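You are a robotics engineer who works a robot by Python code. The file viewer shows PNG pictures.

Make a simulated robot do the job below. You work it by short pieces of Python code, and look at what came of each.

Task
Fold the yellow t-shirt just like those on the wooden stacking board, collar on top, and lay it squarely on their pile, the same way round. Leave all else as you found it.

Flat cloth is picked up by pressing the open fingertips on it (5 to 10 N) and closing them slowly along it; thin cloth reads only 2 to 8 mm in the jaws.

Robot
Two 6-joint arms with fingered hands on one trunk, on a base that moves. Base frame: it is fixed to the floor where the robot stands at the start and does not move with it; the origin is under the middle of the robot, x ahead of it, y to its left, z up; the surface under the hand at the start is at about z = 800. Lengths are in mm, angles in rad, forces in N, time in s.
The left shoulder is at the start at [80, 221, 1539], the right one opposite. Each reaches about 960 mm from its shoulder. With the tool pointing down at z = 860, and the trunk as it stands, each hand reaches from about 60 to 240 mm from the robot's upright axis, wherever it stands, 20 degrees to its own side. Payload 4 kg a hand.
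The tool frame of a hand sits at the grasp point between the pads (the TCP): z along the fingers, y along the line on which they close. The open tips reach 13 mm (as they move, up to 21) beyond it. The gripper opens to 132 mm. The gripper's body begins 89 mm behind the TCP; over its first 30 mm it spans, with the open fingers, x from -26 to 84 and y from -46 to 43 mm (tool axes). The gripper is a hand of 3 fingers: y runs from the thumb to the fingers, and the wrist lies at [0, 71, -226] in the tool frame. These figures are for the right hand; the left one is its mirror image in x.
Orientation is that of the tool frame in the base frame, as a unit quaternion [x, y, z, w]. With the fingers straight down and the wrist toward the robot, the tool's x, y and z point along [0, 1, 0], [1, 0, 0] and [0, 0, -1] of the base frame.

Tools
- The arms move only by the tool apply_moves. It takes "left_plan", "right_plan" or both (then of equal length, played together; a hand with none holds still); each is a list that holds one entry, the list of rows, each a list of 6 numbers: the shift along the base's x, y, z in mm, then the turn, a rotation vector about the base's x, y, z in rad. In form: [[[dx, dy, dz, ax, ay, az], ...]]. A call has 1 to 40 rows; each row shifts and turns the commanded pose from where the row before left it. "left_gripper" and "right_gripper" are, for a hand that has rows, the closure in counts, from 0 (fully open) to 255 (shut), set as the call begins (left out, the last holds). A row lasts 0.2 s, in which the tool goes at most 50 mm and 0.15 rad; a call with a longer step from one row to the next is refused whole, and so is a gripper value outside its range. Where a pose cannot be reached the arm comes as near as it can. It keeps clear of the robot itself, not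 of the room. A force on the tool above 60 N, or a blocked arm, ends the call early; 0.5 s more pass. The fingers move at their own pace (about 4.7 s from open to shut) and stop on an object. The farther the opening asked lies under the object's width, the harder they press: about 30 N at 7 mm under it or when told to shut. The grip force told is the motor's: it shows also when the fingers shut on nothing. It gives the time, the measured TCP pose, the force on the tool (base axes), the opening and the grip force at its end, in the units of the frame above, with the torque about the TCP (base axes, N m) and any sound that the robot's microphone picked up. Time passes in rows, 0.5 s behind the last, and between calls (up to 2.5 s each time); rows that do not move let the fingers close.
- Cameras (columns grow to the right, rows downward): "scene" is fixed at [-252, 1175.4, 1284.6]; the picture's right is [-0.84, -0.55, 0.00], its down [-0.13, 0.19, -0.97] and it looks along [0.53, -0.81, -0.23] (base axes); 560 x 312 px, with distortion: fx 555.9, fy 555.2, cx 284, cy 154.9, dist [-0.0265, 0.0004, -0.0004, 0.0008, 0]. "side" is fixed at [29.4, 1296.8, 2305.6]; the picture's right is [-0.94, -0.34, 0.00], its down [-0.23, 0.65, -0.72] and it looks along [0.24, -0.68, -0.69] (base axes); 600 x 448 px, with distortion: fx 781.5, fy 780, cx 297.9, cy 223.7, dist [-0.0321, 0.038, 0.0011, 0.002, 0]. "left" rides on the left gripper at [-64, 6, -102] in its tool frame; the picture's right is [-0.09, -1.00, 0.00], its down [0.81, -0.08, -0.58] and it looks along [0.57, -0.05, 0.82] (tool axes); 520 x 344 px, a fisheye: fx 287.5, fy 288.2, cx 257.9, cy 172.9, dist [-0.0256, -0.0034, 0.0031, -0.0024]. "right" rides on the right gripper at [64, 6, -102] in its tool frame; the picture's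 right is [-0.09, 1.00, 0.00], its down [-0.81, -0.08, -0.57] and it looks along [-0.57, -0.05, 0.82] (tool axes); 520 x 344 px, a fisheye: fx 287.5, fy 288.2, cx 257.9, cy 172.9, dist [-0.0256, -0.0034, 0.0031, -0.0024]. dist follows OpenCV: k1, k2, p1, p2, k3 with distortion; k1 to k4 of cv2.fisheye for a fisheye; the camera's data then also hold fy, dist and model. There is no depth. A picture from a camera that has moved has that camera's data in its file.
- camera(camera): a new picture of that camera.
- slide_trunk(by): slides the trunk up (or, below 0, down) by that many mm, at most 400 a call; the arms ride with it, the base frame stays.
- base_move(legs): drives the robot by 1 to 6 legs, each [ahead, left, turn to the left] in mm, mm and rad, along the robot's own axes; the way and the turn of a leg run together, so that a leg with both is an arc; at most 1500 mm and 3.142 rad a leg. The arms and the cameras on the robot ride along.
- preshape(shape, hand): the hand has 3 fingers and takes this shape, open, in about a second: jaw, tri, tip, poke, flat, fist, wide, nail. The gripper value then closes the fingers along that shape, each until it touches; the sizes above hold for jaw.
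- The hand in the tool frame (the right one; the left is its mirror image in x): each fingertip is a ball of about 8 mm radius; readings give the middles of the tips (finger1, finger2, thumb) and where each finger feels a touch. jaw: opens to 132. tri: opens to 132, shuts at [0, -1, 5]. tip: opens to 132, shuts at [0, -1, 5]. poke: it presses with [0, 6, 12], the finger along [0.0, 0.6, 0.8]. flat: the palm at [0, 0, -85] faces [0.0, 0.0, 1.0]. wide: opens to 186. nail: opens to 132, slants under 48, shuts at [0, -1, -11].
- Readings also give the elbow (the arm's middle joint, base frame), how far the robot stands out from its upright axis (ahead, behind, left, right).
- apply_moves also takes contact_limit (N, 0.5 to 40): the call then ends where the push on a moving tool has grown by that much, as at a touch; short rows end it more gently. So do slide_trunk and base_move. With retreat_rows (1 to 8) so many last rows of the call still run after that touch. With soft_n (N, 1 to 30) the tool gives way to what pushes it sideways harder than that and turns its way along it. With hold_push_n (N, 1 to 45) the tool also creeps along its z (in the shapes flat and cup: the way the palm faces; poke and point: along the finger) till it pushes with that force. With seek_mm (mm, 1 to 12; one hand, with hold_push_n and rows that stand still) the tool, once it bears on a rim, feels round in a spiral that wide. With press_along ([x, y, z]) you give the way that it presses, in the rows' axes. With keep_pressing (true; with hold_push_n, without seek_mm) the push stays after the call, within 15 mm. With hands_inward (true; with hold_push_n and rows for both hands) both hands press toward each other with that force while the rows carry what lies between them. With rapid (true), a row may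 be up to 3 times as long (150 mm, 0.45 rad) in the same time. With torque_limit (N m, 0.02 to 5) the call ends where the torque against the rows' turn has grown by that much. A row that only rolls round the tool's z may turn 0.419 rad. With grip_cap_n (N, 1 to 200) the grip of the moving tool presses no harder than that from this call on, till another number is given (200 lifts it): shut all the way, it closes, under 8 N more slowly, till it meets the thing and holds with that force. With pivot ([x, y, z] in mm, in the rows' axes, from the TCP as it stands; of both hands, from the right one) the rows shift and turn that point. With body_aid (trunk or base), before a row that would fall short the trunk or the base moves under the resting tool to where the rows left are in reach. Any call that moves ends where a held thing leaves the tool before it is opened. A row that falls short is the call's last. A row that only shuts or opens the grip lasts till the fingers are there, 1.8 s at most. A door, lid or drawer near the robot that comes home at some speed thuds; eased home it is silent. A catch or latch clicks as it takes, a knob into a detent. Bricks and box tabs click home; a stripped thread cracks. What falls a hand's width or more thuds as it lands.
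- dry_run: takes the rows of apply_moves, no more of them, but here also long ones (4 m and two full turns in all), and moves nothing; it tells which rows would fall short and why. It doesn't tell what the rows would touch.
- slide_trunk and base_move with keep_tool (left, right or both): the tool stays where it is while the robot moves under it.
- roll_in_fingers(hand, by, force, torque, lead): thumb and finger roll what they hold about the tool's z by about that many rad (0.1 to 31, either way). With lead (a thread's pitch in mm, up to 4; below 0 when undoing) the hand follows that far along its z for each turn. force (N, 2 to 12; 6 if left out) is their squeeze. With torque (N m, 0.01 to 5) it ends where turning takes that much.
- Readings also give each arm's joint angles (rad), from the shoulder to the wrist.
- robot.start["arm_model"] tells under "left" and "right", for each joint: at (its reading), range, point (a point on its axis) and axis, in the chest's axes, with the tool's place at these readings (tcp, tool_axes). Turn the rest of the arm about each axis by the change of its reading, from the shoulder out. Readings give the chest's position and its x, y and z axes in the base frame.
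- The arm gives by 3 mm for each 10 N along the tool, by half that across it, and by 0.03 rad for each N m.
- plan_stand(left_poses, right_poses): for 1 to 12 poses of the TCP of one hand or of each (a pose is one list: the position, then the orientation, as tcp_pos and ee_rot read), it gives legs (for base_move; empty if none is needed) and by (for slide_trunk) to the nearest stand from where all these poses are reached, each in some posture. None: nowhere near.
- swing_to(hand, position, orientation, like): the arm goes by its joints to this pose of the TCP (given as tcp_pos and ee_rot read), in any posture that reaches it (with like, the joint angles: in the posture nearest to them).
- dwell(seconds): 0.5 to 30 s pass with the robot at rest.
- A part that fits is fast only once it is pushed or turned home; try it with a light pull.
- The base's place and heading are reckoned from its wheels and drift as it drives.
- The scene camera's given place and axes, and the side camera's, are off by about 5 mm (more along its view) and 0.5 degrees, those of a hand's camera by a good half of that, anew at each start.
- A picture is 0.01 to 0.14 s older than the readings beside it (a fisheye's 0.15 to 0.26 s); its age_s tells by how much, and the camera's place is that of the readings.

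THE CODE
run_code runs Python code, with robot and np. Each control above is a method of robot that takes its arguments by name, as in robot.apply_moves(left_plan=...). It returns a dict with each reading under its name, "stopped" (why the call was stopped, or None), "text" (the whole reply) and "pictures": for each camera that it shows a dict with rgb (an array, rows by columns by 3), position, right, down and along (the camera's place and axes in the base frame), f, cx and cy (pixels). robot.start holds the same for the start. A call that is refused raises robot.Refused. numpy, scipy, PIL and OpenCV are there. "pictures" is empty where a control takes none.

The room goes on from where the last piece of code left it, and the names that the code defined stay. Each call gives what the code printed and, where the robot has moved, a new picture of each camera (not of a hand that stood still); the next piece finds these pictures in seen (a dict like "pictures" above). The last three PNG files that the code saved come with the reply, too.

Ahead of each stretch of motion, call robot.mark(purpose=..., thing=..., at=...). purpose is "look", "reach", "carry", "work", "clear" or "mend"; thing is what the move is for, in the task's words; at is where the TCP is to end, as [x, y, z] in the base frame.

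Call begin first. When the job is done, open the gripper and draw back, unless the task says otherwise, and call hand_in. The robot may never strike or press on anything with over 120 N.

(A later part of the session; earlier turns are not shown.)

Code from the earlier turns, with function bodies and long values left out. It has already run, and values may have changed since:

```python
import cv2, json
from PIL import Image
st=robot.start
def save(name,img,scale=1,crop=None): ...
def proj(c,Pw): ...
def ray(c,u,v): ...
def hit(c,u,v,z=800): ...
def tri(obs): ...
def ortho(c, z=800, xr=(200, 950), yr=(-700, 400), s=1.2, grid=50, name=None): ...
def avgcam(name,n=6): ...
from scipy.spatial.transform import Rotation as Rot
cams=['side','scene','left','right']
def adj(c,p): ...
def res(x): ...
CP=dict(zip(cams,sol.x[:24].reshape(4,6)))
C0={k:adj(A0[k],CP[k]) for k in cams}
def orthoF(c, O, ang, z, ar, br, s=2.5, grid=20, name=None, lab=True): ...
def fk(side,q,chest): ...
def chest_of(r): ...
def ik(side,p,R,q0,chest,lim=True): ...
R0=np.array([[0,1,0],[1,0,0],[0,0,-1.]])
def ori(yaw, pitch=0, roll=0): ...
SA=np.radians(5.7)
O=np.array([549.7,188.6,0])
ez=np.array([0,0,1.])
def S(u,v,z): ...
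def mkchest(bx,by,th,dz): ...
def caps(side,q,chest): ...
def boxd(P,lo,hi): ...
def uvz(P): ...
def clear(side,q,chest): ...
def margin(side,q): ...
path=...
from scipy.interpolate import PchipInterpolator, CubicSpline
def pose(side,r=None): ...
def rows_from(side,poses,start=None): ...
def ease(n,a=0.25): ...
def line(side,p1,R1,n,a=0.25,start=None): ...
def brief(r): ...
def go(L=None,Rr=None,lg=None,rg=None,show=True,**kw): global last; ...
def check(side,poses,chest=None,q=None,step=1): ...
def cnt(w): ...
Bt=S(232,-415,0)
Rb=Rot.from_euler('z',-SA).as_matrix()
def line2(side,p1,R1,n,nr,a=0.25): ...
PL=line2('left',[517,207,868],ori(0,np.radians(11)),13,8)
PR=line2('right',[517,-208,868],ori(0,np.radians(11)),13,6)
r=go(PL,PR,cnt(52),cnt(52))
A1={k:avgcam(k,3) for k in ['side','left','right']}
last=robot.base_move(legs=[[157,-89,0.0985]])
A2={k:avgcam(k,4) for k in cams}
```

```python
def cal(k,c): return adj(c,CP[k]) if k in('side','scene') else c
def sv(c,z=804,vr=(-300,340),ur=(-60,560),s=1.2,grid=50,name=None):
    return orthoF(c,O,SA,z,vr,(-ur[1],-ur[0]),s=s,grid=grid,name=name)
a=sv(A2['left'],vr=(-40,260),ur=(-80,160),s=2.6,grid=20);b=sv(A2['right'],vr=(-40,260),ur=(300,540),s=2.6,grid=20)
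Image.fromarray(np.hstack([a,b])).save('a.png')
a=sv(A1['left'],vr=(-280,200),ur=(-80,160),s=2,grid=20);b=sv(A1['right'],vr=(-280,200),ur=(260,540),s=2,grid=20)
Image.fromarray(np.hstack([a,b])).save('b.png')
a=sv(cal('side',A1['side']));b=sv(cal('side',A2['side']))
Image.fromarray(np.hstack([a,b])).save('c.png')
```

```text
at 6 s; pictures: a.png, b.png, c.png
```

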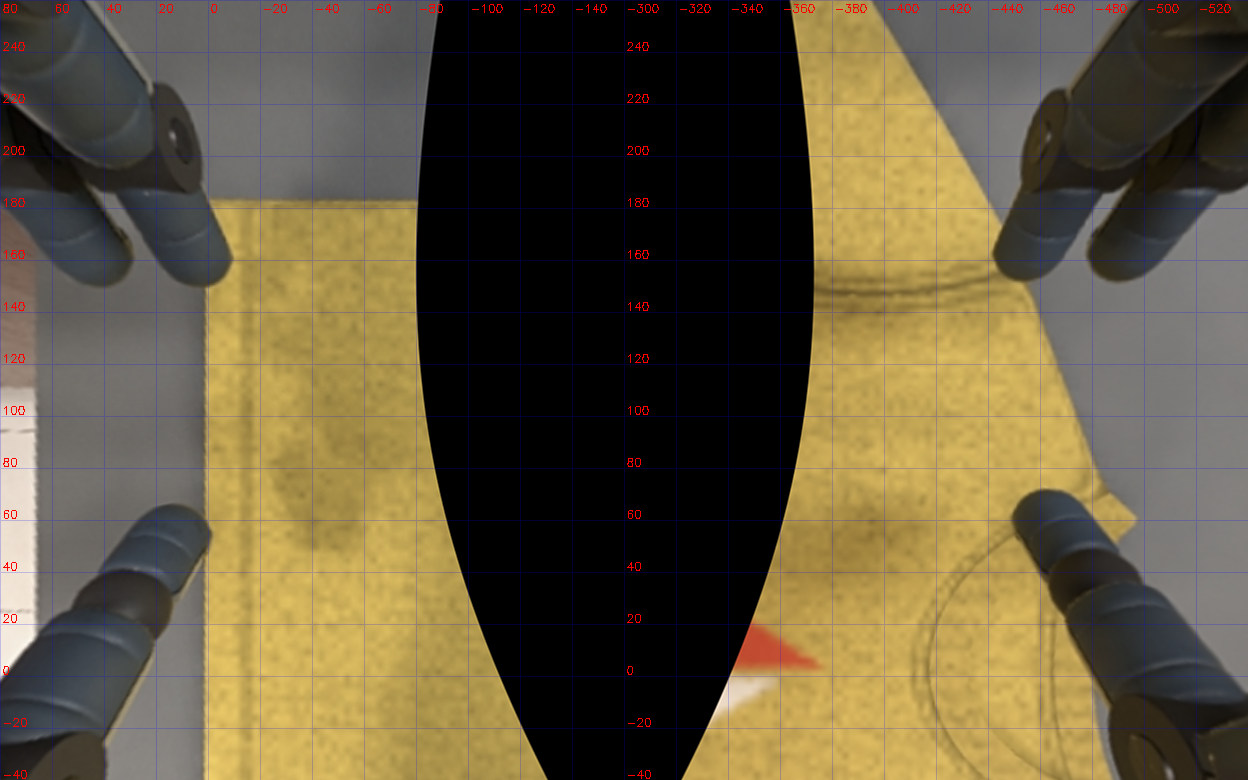

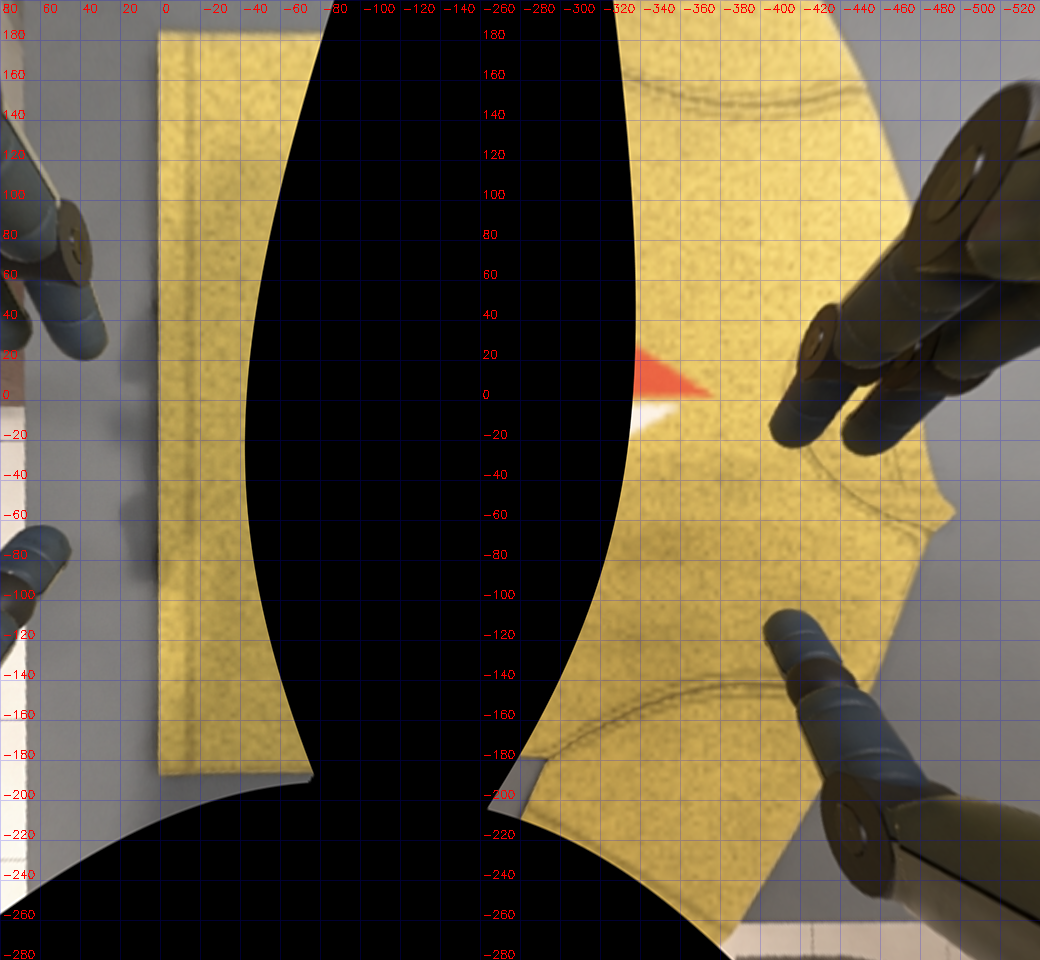

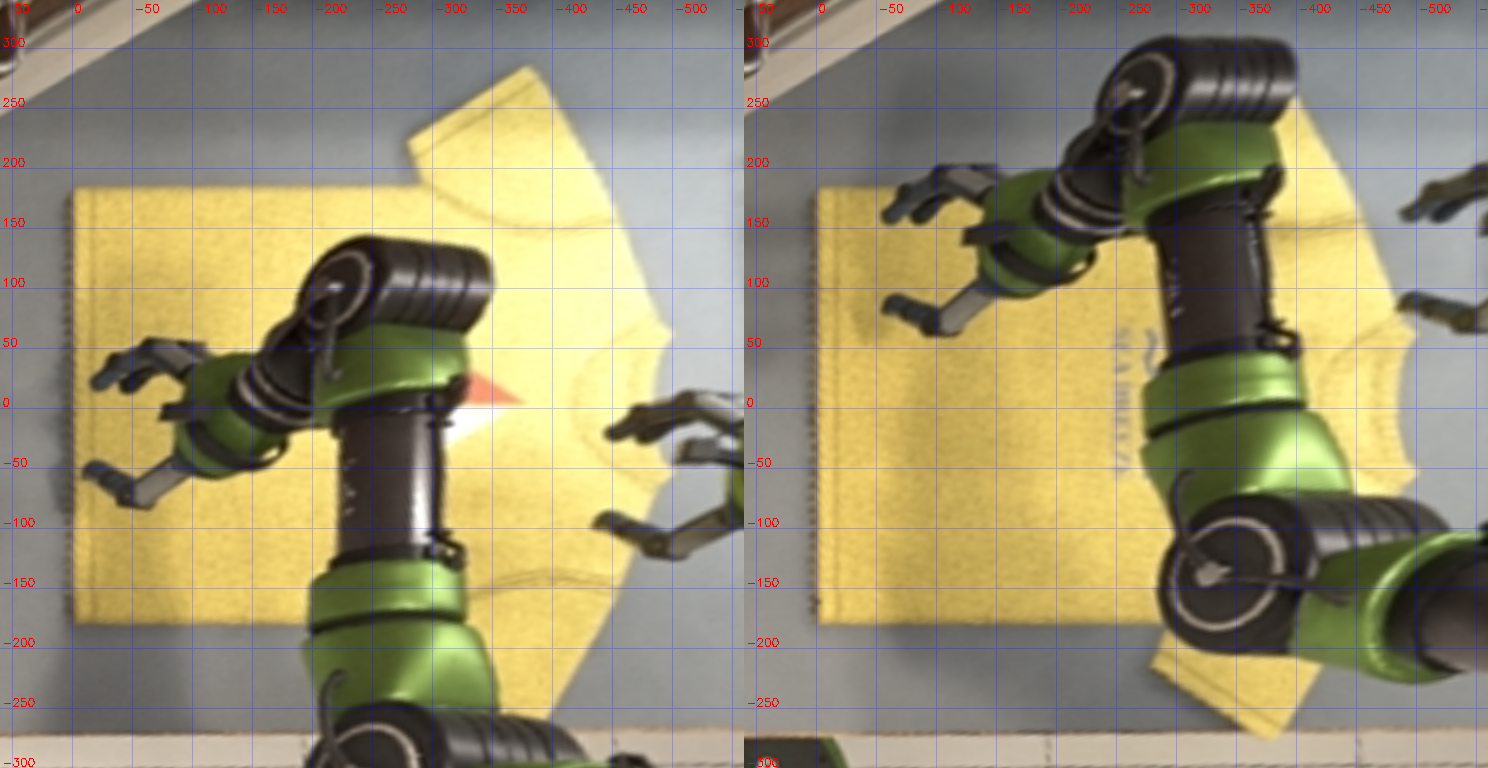

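```python
PL=line('left',S(24,103,823),ori(SA,0),7);PR=line('right',S(440,103,823),ori(SA,0),7)
check('left',PL);check('right',PR)
r=go(PL,PR)
Z=[[0.]*6]
r=go(Z*6,Z*6,hold_push_n=7)
print(r['text'])
```

```text
left margin 0.06 j4 row0 clear 104 row6 err 0.0 row2
right margin 0.06 j4 row0 clear 65 row0 err 0.0 row2
t 8.0 stopped None base [156.8, -77.6, 0.099] trunk [-792.0, 48.0]
  left [653.2 175.1 823.4] uvz [ 23.7 101.6 823.4] z [ 0.  0. -1.] y [0.99 0.1  0.  ] F [0.3, 0.1, 0.1] w 51.4 gf 0.1 q [-0.037, 0.492, 0.0, 0.654, 0.024, -1.836, 0.037]
  right [ 694.4 -238.2  824.2] uvz [439.1 101.6 824.2] z [ 0.01 -0.   -1.  ] y [0.99 0.1  0.01] F [-0.2, -0.4, 0.3] w 50.6 gf 0.0 q [-0.017, 0.483, 0.0, 0.672, 0.009, -1.843, 0.017]
  | left joints allow a turn about the tool's z of: [2.967, -2.967]
  | right joints allow a turn about the tool's z of: [2.967, -2.967]
t 9.9 stopped None base [156.8, -77.6, 0.099] trunk [-792.0, 48.0]
  left [654.2 175.  815.8] uvz [ 23.9 102.6 815.8] z [ 0.  0. -1.] y [0.99 0.1  0.  ] F [-1.4, -0.3, 9.6] w 50.9 gf 0.1 q [-0.037, 0.538, 0.0, 0.545, 0.024, -1.775, 0.035]
  right [ 695.1 -238.5  815.5] uvz [439.4 102.3 815.5] z [ 0.01 -0.   -1.  ] y [0.99 0.1  0.01] F [-0.5, 0.4, 5.1] w 51.4 gf 0.1 q [-0.016, 0.518, 0.0, 0.579, 0.007, -1.784, 0.016]
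  | left joints allow a turn about the tool's z of: [2.967, -2.967]
  | right joints allow a turn about the tool's z of: [2.967, -2.967]
clock: 9.9
left_tcp_pos: [654.2, 175.0, 815.8]
left_ee_rot: [0.67, 0.742, 0.001, 0.0]
left_force: [-1.4, -0.3, 9.6]
left_mean force: [-0.47, -0.07, 4.18]
left_ft_torque: [0.0, 0.09, 0.02]
left_grip_width: 50.9
left_gripper_force: 0.1
left_shape: jaw
left_fingertips: [[-11.1, 32.8, 4.9], [11.7, 32.5, 4.8], [0.9, -35.0, 3.6]]
left_joint angles: [-0.037, 0.538, 0.0, 0.545, 0.024, -1.775, 0.035]
left_elbow: [439.0, 164.0, 1237.0]
right_tcp_pos: [695.1, -238.5, 815.5]
right_ee_rot: [0.67, 0.742, 0.003, 0.005]
right_force: [-0.5, 0.4, 5.1]
right_mean force: [-0.28, 0.19, 2.47]
right_ft_torque: [-0.05, -0.09, 0.01]
right_grip_width: 51.4
right_gripper_force: 0.1
right_shape: jaw
right_fingertips: [[11.7, 32.3, 5.3], [-11.8, 32.5, 5.1], [0.1, -34.9, 3.3]]
right_joint angles: [-0.016, 0.518, 0.0, 0.579, 0.007, -1.784, 0.016]
right_elbow: [476.0, -264.0, 1233.0]
left joints allow a turn about the tool's z of: [2.967, -2.967]
right joints allow a turn about the tool's z of: [2.967, -2.967]
trunk travel left (down, up): [-792.0, 48.0]
robot x, y, heading: [156.8, -77.6, 0.099]
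stands out: [650.0, 290.0, 300.0, 290.0]
chest position: [159.8, -78.0, 1539.4]
chest axes: [[0.995, 0.1, -0.0017], [-0.1, 0.995, 0.0002], [0.0018, 0.0, 1.0]]
at 10 s; pictures: scene, right, left, side
```

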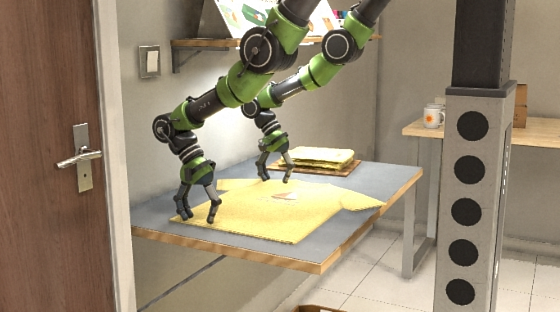

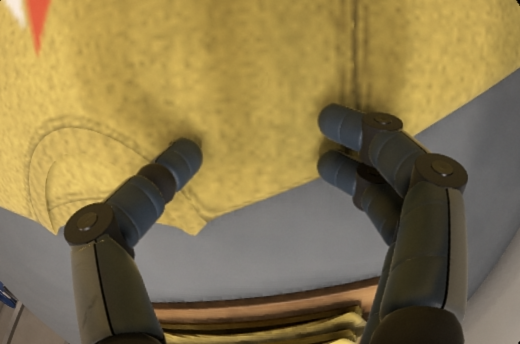

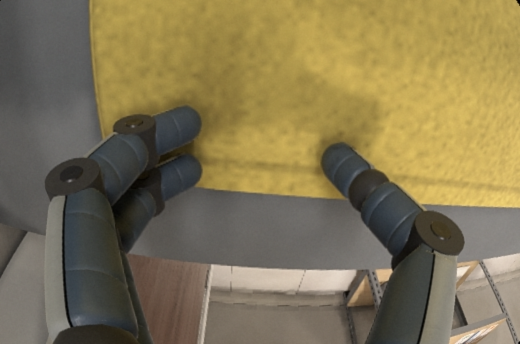

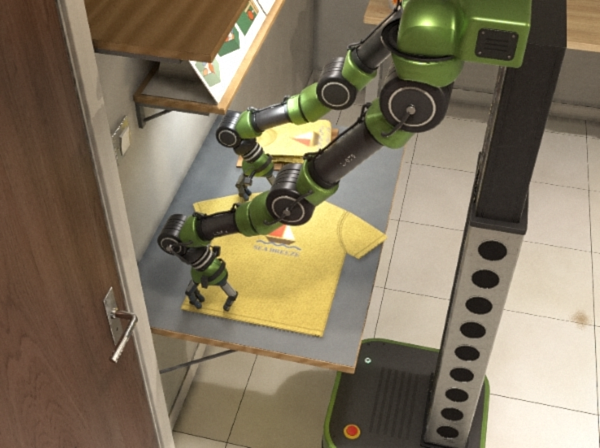

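```python
r=go(Z*10,Z*10,255,255,hold_push_n=8)
for s in('left','right'): print(r[s+'_fingertips'],r[s+'_ft_torque'])
```

```text
t 15.2 stopped None base [156.8, -77.6, 0.099] trunk [-792.0, 48.0]
  left [655.1 175.7 812.2] uvz [ 23.3 103.6 812.2] z [ 0. -0. -1.] y [ 0.99  0.1  -0.  ] F [0.5, 0.6, 7.2] w 4.1 gf 29.6 q [-0.035, 0.562, 0.0, 0.489, 0.026, -1.745, 0.028]
  right [ 696.4 -238.4  813. ] uvz [439.5 103.6 813. ] z [ 0.  0. -1.] y [1.  0.1 0. ] F [1.2, 1.0, 8.4] w 9.4 gf 29.9 q [-0.014, 0.548, 0.0, 0.517, 0.009, -1.758, 0.012]
  | left joints allow a turn about the tool's z of: [2.967, -2.967]
  | right joints allow a turn about the tool's z of: [2.967, -2.967]
[[-12.1, -5.8, 2.0], [12.2, -1.0, 0.0], [0.8, -6.8, -0.8]] [-0.01, 0.03, 0.02]
[[11.8, 3.8, 2.7], [-12.0, 3.5, 1.9], [-0.5, -8.7, 0.4]] [-0.03, 0.05, -0.01]
at 15 s; pictures: scene, right, left, side
```

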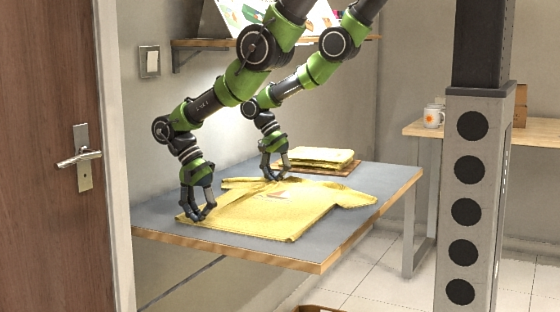

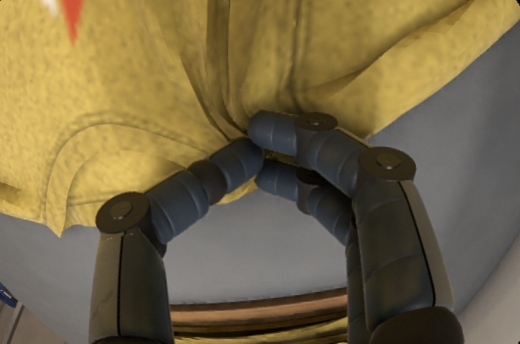

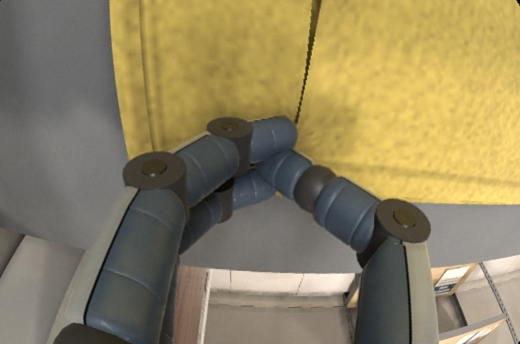

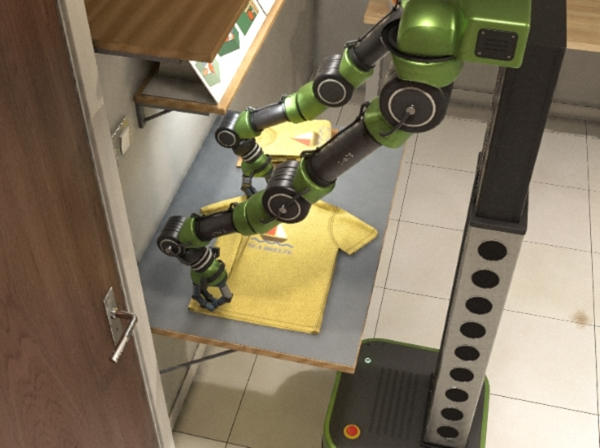

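```python
def snap(n=3,ks=('side','scene','left','right')):
    return {k:cal(k,avgcam(k,n)) for k in ks}
A3=snap()
a=cv2.resize(A3['left']['rgb'][40:260,150:400],None,fx=3,fy=3,interpolation=cv2.INTER_CUBIC)
b=cv2.resize(A3['right']['rgb'][40:260,130:380],None,fx=3,fy=3,interpolation=cv2.INTER_CUBIC)
Image.fromarray(np.hstack([a,b])).save('a.png')
save('b.png',A3['scene']['rgb'],6,(160,150,400,260))
save('c.png',A3['side']['rgb'],5,(160,160,400,350))
```

```text
at 15 s; pictures: a.png, b.png, c.png
```

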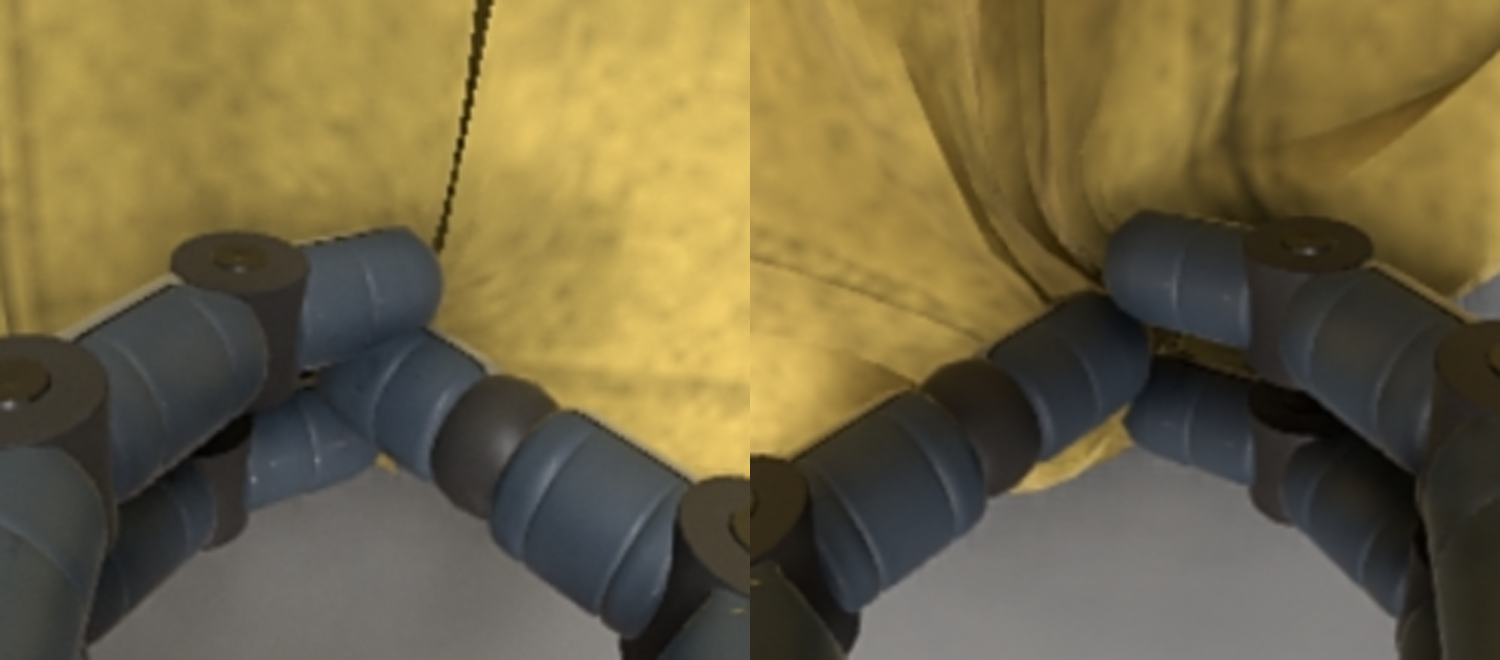

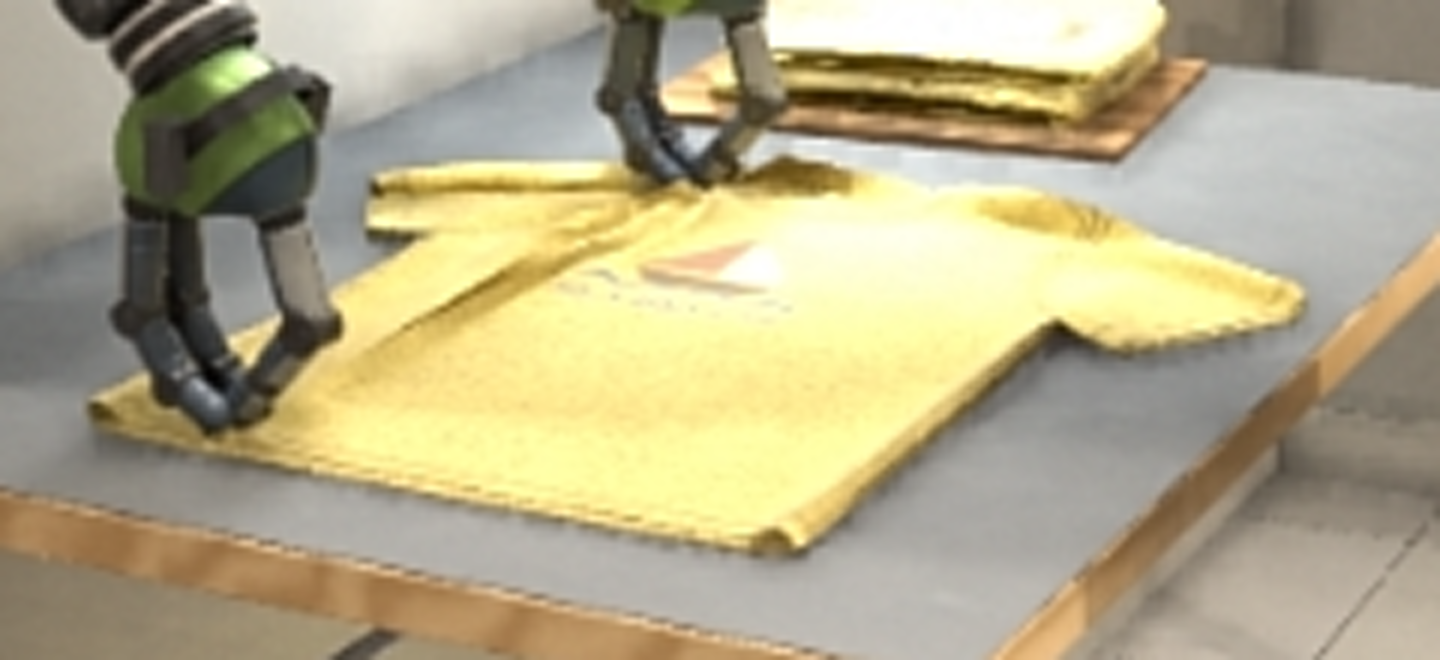

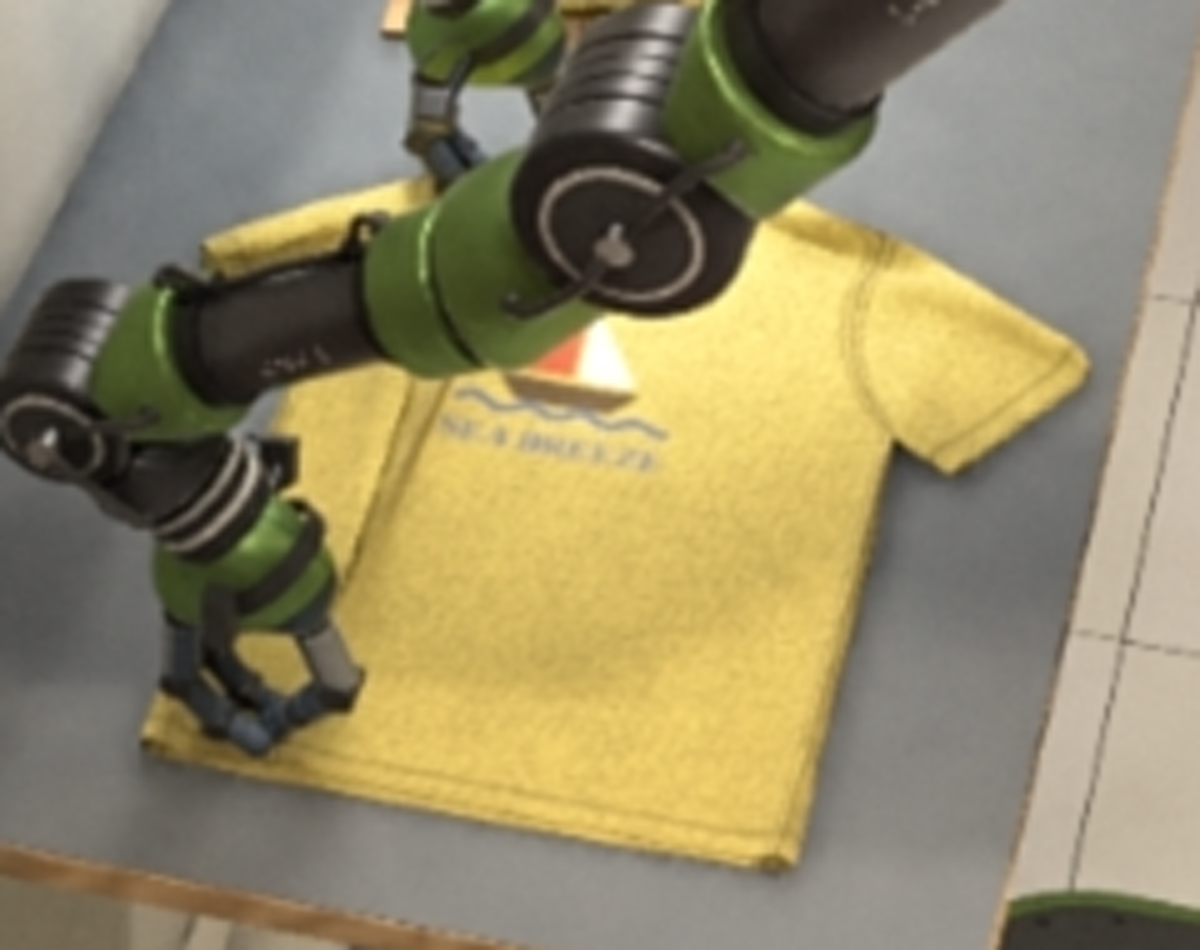

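```python
def spl(keys,n,a=0.2,w=None):
    # keys: rows of (u,v,z,yaw,pitch,roll), angles in degrees; even speed with eased ends
    K=np.array(keys,float);d=np.diff(K,axis=0)
    seg=np.sqrt((d[:,:3]**2).sum(1)+(d[:,3:]**2).sum(1)*9) if w is None else np.array(w,float)
    t=np.r_[0,np.cumsum(seg)];t/=t[-1]
    return PchipInterpolator(t,K)(ease(n,a))
def P(k): return (S(k[0],k[1],k[2]),ori(SA+np.radians(k[3]),np.radians(k[4]),np.radians(k[5])))
def cur(side):
    p,R=pose(side);e=Rot.from_matrix(R@R0.T).as_euler('ZXY')
    return np.r_[uvz(p),np.degrees(e[0]-SA),-np.degrees(e[2]),np.degrees(e[1])]
def pth(side,keys,n,a=0.2,w=None): return [P(k) for k in spl([cur(side)]+list(keys),n,a,w)]
print(cur('left'),cur('right'))
robot.mark(purpose='work',thing='yellow t-shirt: lift by the fold line to turn it face down with one side folded in',at=[float(x) for x in S(440,145,1178)])
PL=pth('left',[(23.3,101,835,0,3,0),(23.3,85,900,0,23,0)],9)
PR=pth('right',[(439.5,101,835,0,3,0),(439.5,85,900,0,23,0)],9)
check('left',PL);check('right',PR)
r=go(PL,PR)
def views(A,sc=(160,100,420,270),sd=(140,130,410,360)):
    save('b.png',A['scene']['rgb'],5,sc);save('c.png',A['side']['rgb'],4,sd)
A4=snap();views(A4)
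```

```text
[ 2.33045185e+01  1.03597632e+02  8.12200000e+02  1.38150831e-01
 -8.25503340e-03 -1.61889946e-01] [ 4.39458936e+02  1.03565119e+02  8.13000000e+02 -2.37737832e-02
  1.61912951e-01 -8.02683530e-03]
left margin 0.05 j4 row4 clear 106 row0 err 0.0 row8
right margin 0.05 j4 row4 clear 43 row7 err 0.0 row8
t 16.4 stopped stopped in row 5 (left hand): the held thing left the tool; the commanded pose is now the measured one base [156.8, -77.6, 0.099] trunk [-792.0, 48.0]
  left [646.4 174.6 853.8] uvz [ 23.5  94.8 853.8] z [ 0.13  0.01 -0.99] y [0.99 0.09 0.13] F [0.4, -0.6, -0.7] w 0.0 gf 0.1 q [-0.038, 0.29, 0.0, 1.086, 0.021, -1.944, 0.035]
  right [ 688.  -239.   854.5] uvz [439.2  95.1 854.5] z [ 0.13  0.01 -0.99] y [0.99 0.1  0.13] F [-0.2, 0.2, 0.2] w 8.9 gf 30.0 q [-0.017, 0.29, 0.0, 1.089, 0.009, -1.948, 0.017]
  | left joints allow a turn about the tool's z of: [2.967, -2.967]
  | right joints allow a turn about the tool's z of: [2.967, -2.967]
  | stopped in row 5 (left hand): the held thing left the tool; the commanded pose is now the measured one
at 17 s; pictures: scene, right, left, side, b.png, c.png
```

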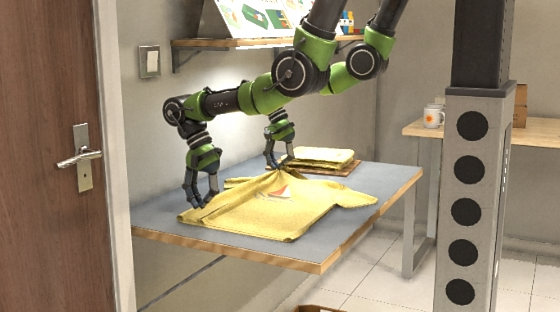

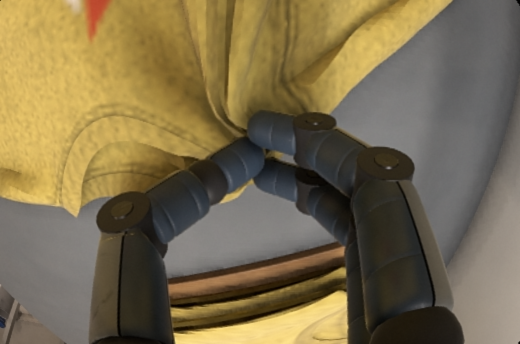

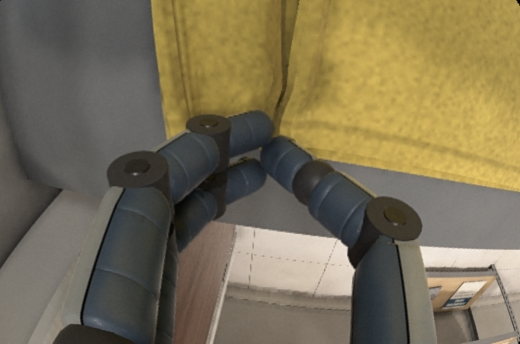

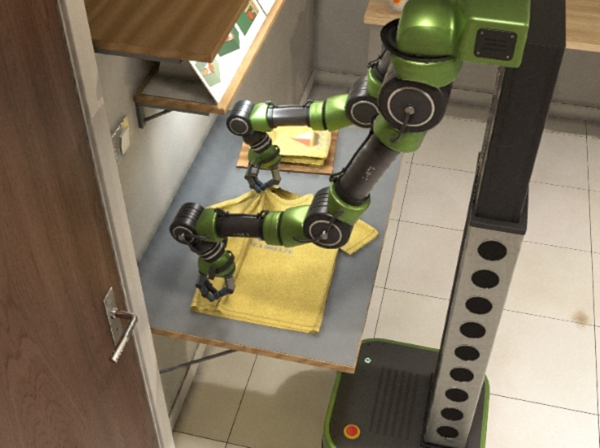

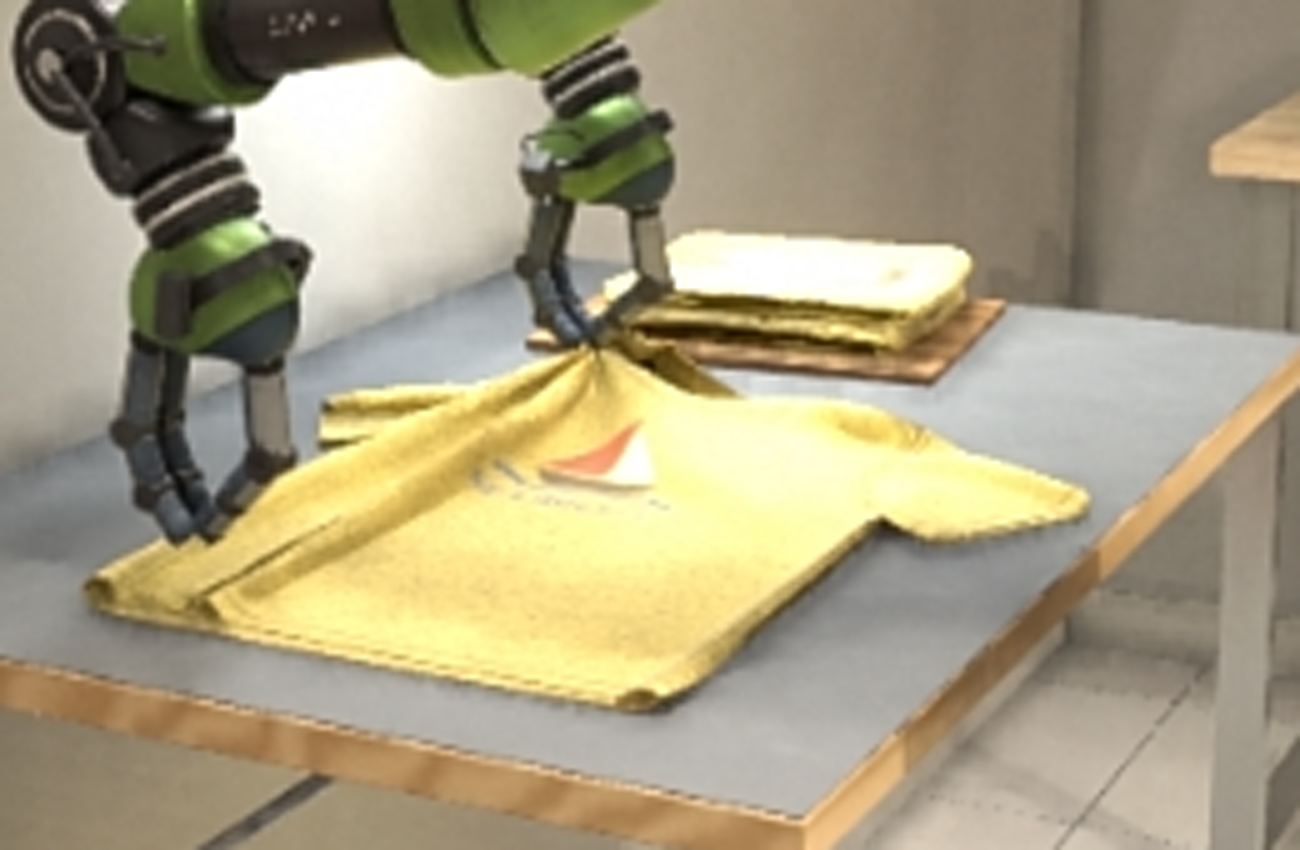

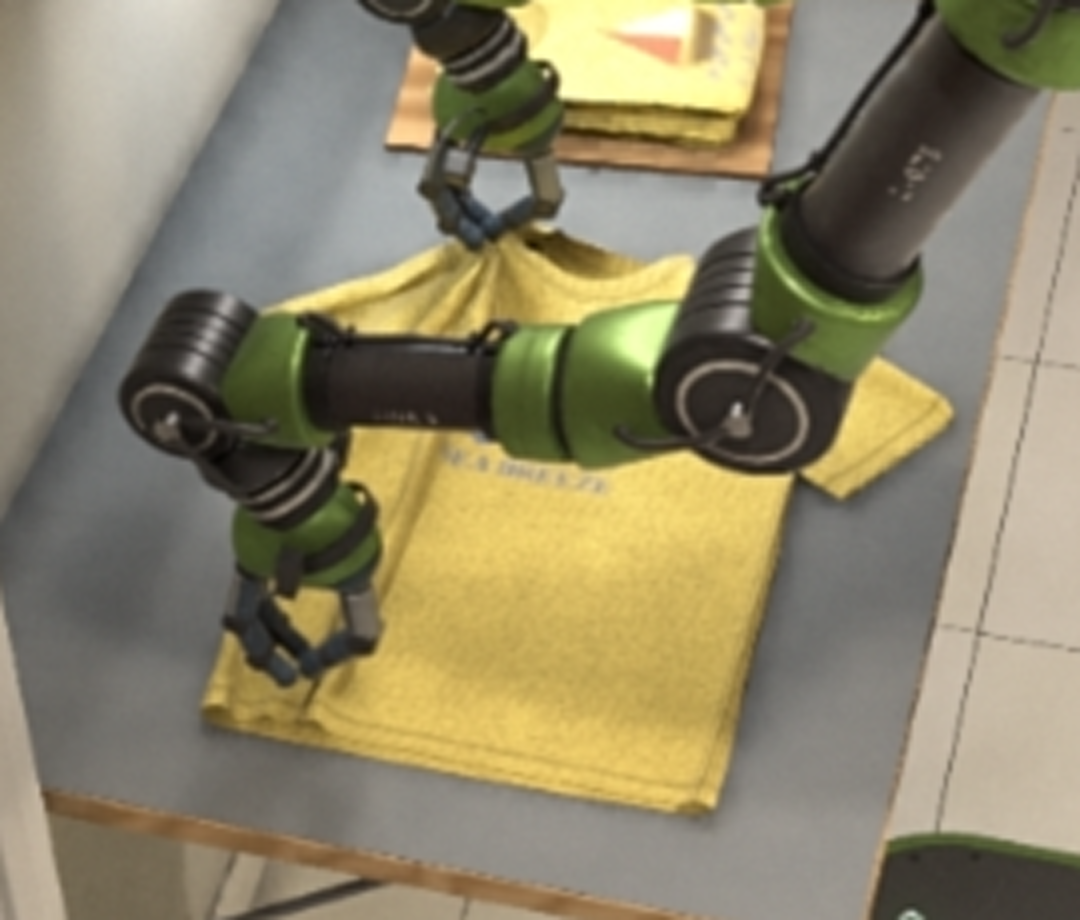

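```python
a=sv(A4['left'],z=806,vr=(0,240),ur=(-50,130),s=3.5,grid=20);b=sv(A4['side'],z=806,vr=(0,240),ur=(-50,130),s=3.5,grid=20)
Image.fromarray(np.hstack([a,b])).save('a.png')
sv(A4['side'],z=804,s=1.6,name='b.png')
save('c.png',A4['right']['rgb'],2.6)
print(last['left_fingertips'],last['right_fingertips'])
```

```text
[[-12.1, 2.1, 4.7], [11.9, 2.8, 4.6], [0.3, -9.5, 3.3]] [[11.8, 3.8, 2.7], [-11.8, 2.7, 1.6], [-0.2, -6.5, -1.3]]
at 17 s; pictures: a.png, b.png, c.png
```

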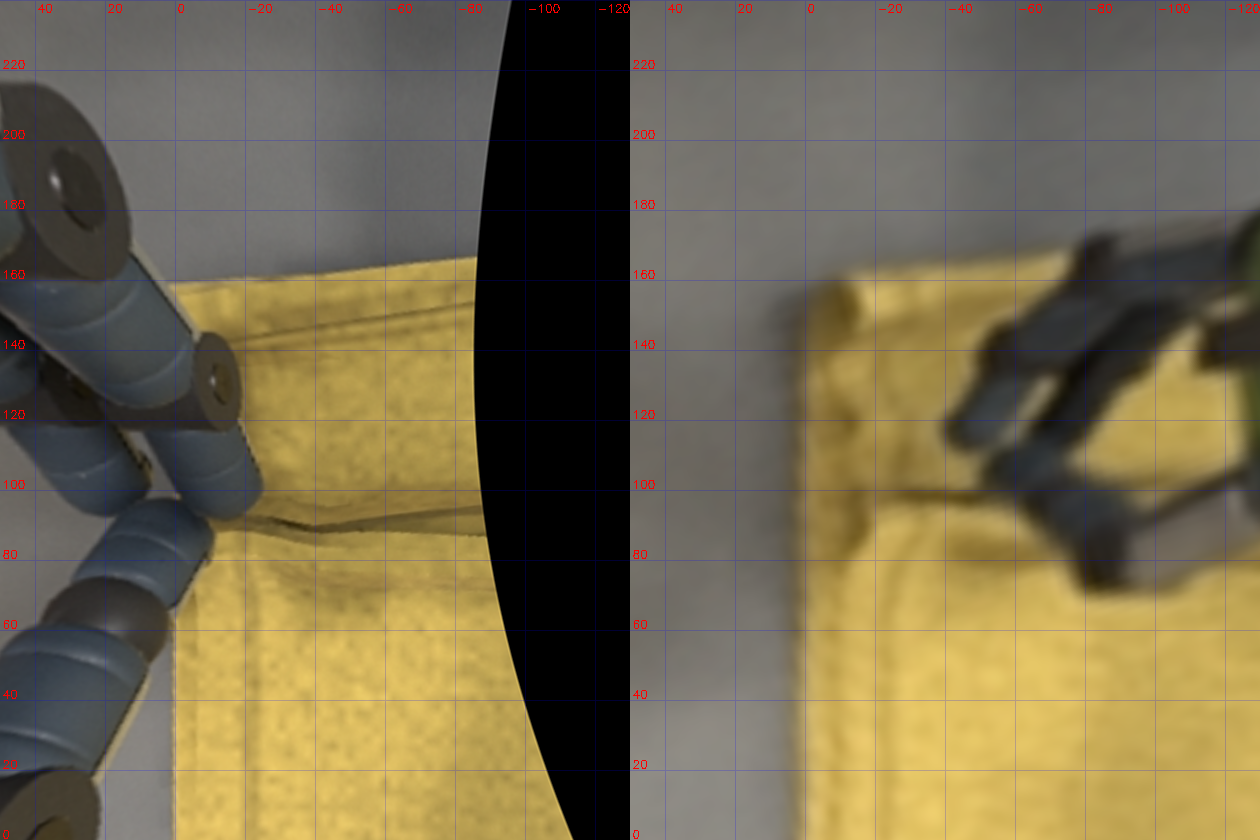

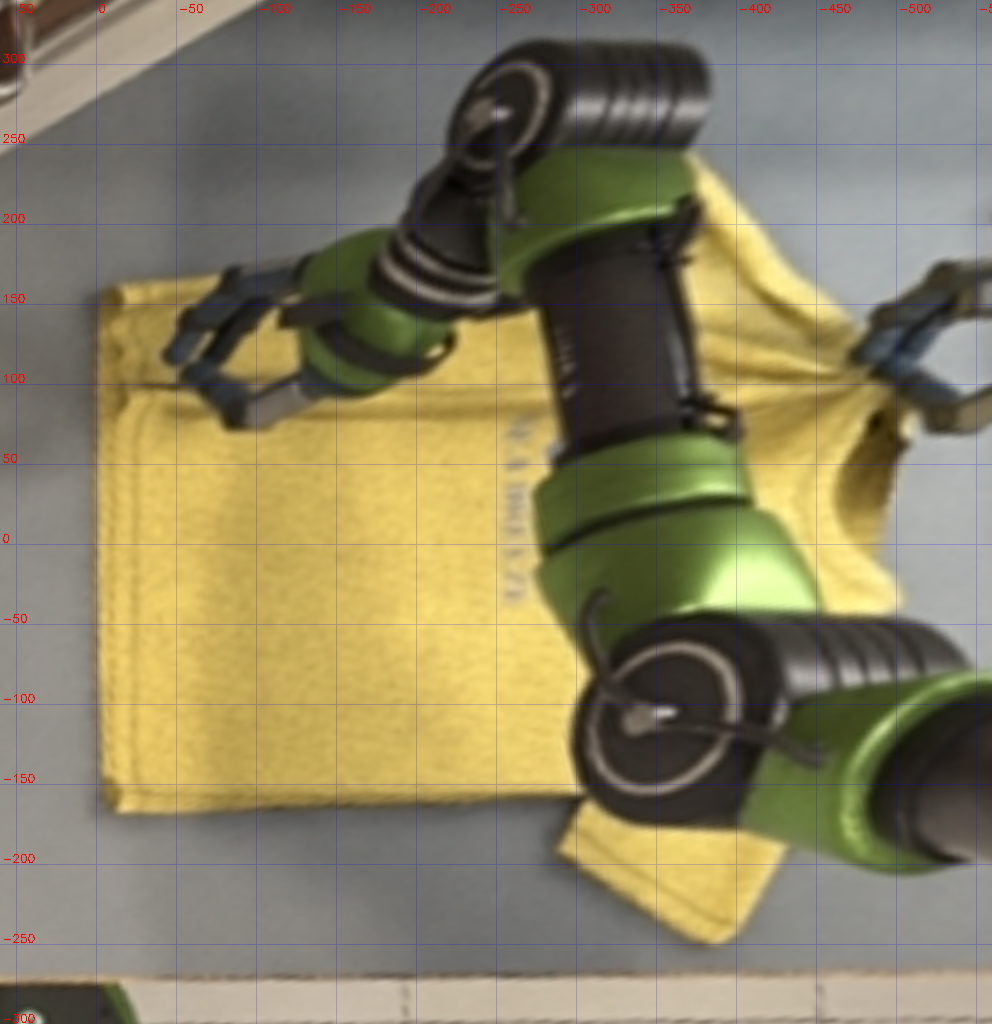

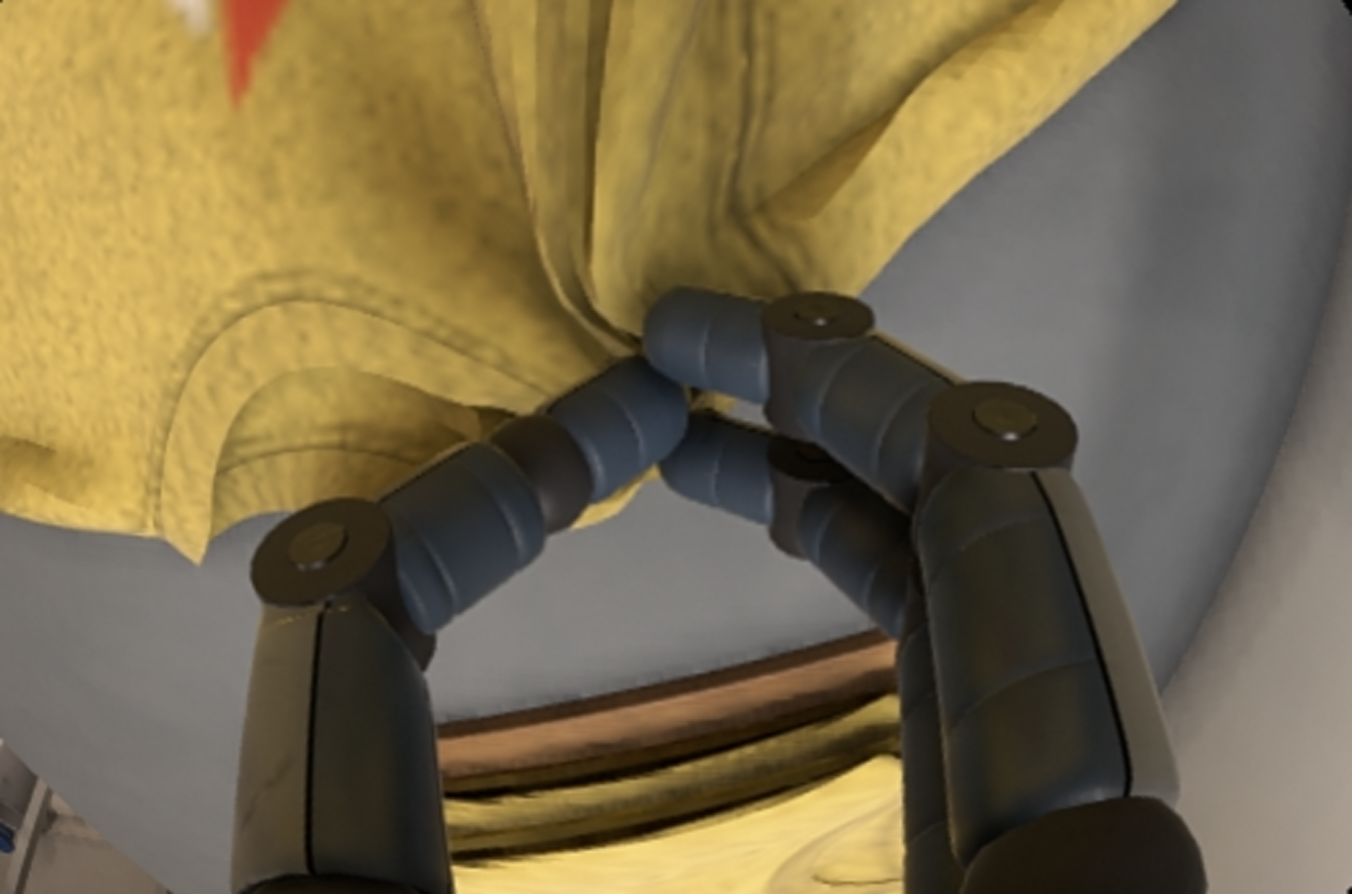

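```python
PL=pth('left',[(25,125,850,0,6,0),(26,138,826,0,1,0)],10)
check('left',PL)
print(robot.dry_run(left_plan=[rows_from('left',PL)])['text'])
cp,cR=chest_of(last)
for dz in(-20,-30,-40,-50):
    ch=(cp+ez*dz,cR)
    for side,k in[('left',(26,138,812,0,1,0)),('left',(26,138,826,0,1,0)),('left',(26,138,860,0,12,0)),('right',(439,95,854,0,7.5,0)),('right',(439,95,854,0,15,0))]:
        q,e=ik(side,*P(k),last[side+'_joint angles'],ch);print(dz,side,k,q.round(2),round(e,1))
```

```text
left margin -0.09 j2 row8 clear 81 row8 err 6.6 row9
every row is in reach
left fingertips at the last pose, as now bent (base frame): [[693.0, 165.0, 822.0], [691.0, 189.0, 822.0], [685.0, 176.0, 824.0]]
-20 left (26, 138, 812, 0, 1, 0) [-0.04  0.74  0.    0.21  0.02 -1.62  0.03] 3.8
-20 left (26, 138, 826, 0, 1, 0) [-0.04  0.66  0.    0.41  0.02 -1.76  0.04] 0.0
-20 left (26, 138, 860, 0, 12, 0) [-0.04  0.36  0.    1.07  0.02 -1.92  0.04] 0.0
-20 right (439, 95, 854, 0, 7.5, 0) [-0.02  0.28  0.    1.15  0.01 -2.    0.02] 0.0
-20 right (439, 95, 854, 0, 15, 0) [-0.02  0.19  0.    1.29  0.01 -1.92  0.02] 0.0
-30 left (26, 138, 812, 0, 1, 0) [-0.04  0.71  0.    0.32  0.02 -1.7   0.03] 0.0
-30 left (26, 138, 826, 0, 1, 0) [-0.04  0.61  0.    0.55  0.02 -1.84  0.04] 0.0
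-30 left (26, 138, 860, 0, 12, 0) [-0.04  0.35  0.    1.11  0.02 -1.95  0.05] 0.0
-30 right (439, 95, 854, 0, 7.5, 0) [-0.02  0.27  0.    1.19  0.01 -2.01  0.02] 6.5
-30 right (439, 95, 854, 0, 15, 0) [-0.02  0.18  0.    1.33  0.01 -1.95  0.02] 0.0
-40 left (26, 138, 812, 0, 1, 0) [-0.04  0.63  0.    0.5   0.02 -1.81  0.04] 0.0
-40 left (26, 138, 826, 0, 1, 0) [-0.04  0.58  0.    0.64  0.03 -1.9   0.04] 0.0
-40 left (26, 138, 860, 0, 12, 0) [-0.04  0.34  0.    1.15  0.02 -1.98  0.05] 0.0
-40 right (439, 95, 854, 0, 7.5, 0) [-0.02  0.25  0.    1.23  0.01 -2.01  0.02] 13.6
-40 right (439, 95, 854, 0, 15, 0) [-0.02  0.18  0.    1.37  0.01 -1.98  0.02] 0.0
-50 left (26, 138, 812, 0, 1, 0) [-0.04  0.59  0.    0.6   0.03 -1.88  0.04] 0.0
-50 left (26, 138, 826, 0, 1, 0) [-0.04  0.55  0.    0.72  0.03 -1.95  0.04] 0.0
-50 left (26, 138, 860, 0, 12, 0) [-0.04  0.34  0.    1.19  0.02 -2.01  0.05] 1.7
-50 right (439, 95, 854, 0, 7.5, 0) [-0.02  0.23  0.    1.28  0.01 -2.01  0.02] 20.3
-50 right (439, 95, 854, 0, 15, 0) [-0.02  0.17  0.    1.4   0.01 -2.01  0.02] 0.7
at 17 s; pictures: scene, side
```

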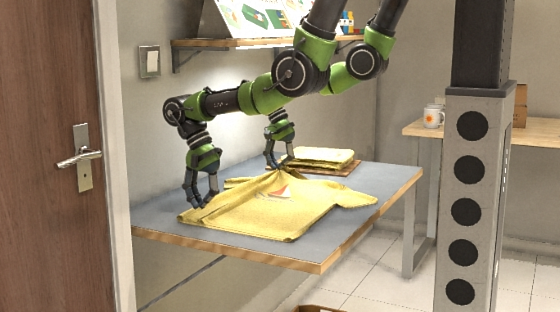

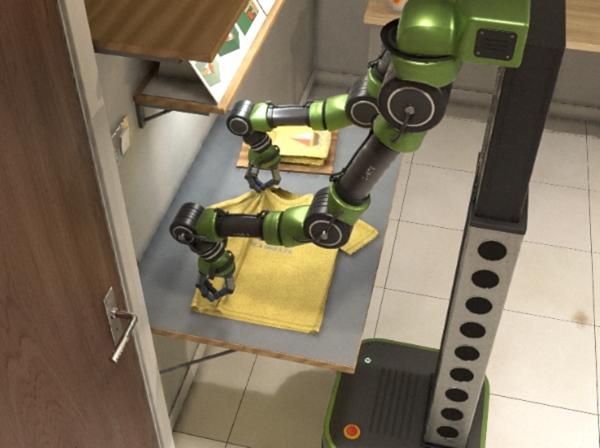

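```python
robot.mark(purpose='mend',thing='yellow t-shirt: regrip at the far hem corner after the left pinch slipped',at=[float(x) for x in S(26,139,814)])
PL=pth('left',[(26,139,857,0,1.5,0)],8)
check('left',PL)
r=go(PL,None,cnt(50))
last=robot.slide_trunk(by=-30);brief(last)
A5=snap()
a=sv(A5['left'],z=806,vr=(0,240),ur=(-50,130),s=3.5,grid=20,name='a.png')
print(last['left_fingertips'])
```

```text
left margin 0.07 j4 row0 clear 74 row7 err 0.0 row4
t 18.8 stopped None base [156.8, -77.6, 0.099] trunk [-792.0, 48.0]
  left [691.6 176.5 856.7] uvz [ 26.1 140.  856.7] z [ 0.03  0.   -1.  ] y [0.99 0.1  0.03] F [-0.1, 0.3, -0.1] w 49.2 gf 0.0 q [-0.038, 0.564, 0.0, 0.646, 0.026, -1.876, 0.04]
  right [ 688.4 -239.   853.6] uvz [439.3  95.5 853.6] z [ 0.13  0.01 -0.99] y [0.99 0.1  0.13] F [-0.4, 0.5, 0.1] w 8.2 gf 30.3 q [-0.017, 0.288, 0.0, 1.093, 0.009, -1.948, 0.019]
  | left joints allow a turn about the tool's z of: [2.967, -2.967]
t 20.0 stopped None base [156.8, -77.6, 0.099] trunk [-762.0, 78.0]
  left [691.1 176.5 826.4] uvz [ 26.1 139.5 826.4] z [ 0.03  0.   -1.  ] y [0.99 0.1  0.03] F [-0.2, -0.2, -0.4] w 49.2 gf 0.0 q [-0.038, 0.565, 0.0, 0.642, 0.026, -1.873, 0.038]
  right [ 688.1 -238.5  824.9] uvz [438.7  95.3 824.9] z [ 0.13  0.01 -0.99] y [0.99 0.1  0.13] F [-0.5, 0.2, 0.6] w 8.2 gf 30.4 q [-0.017, 0.288, 0.0, 1.094, 0.009, -1.951, 0.019]
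[[-12.0, 33.0, 5.4], [12.7, 33.1, 4.6], [-0.1, -34.0, 5.3]]
at 20 s; pictures: scene, right, left, side, a.png
```

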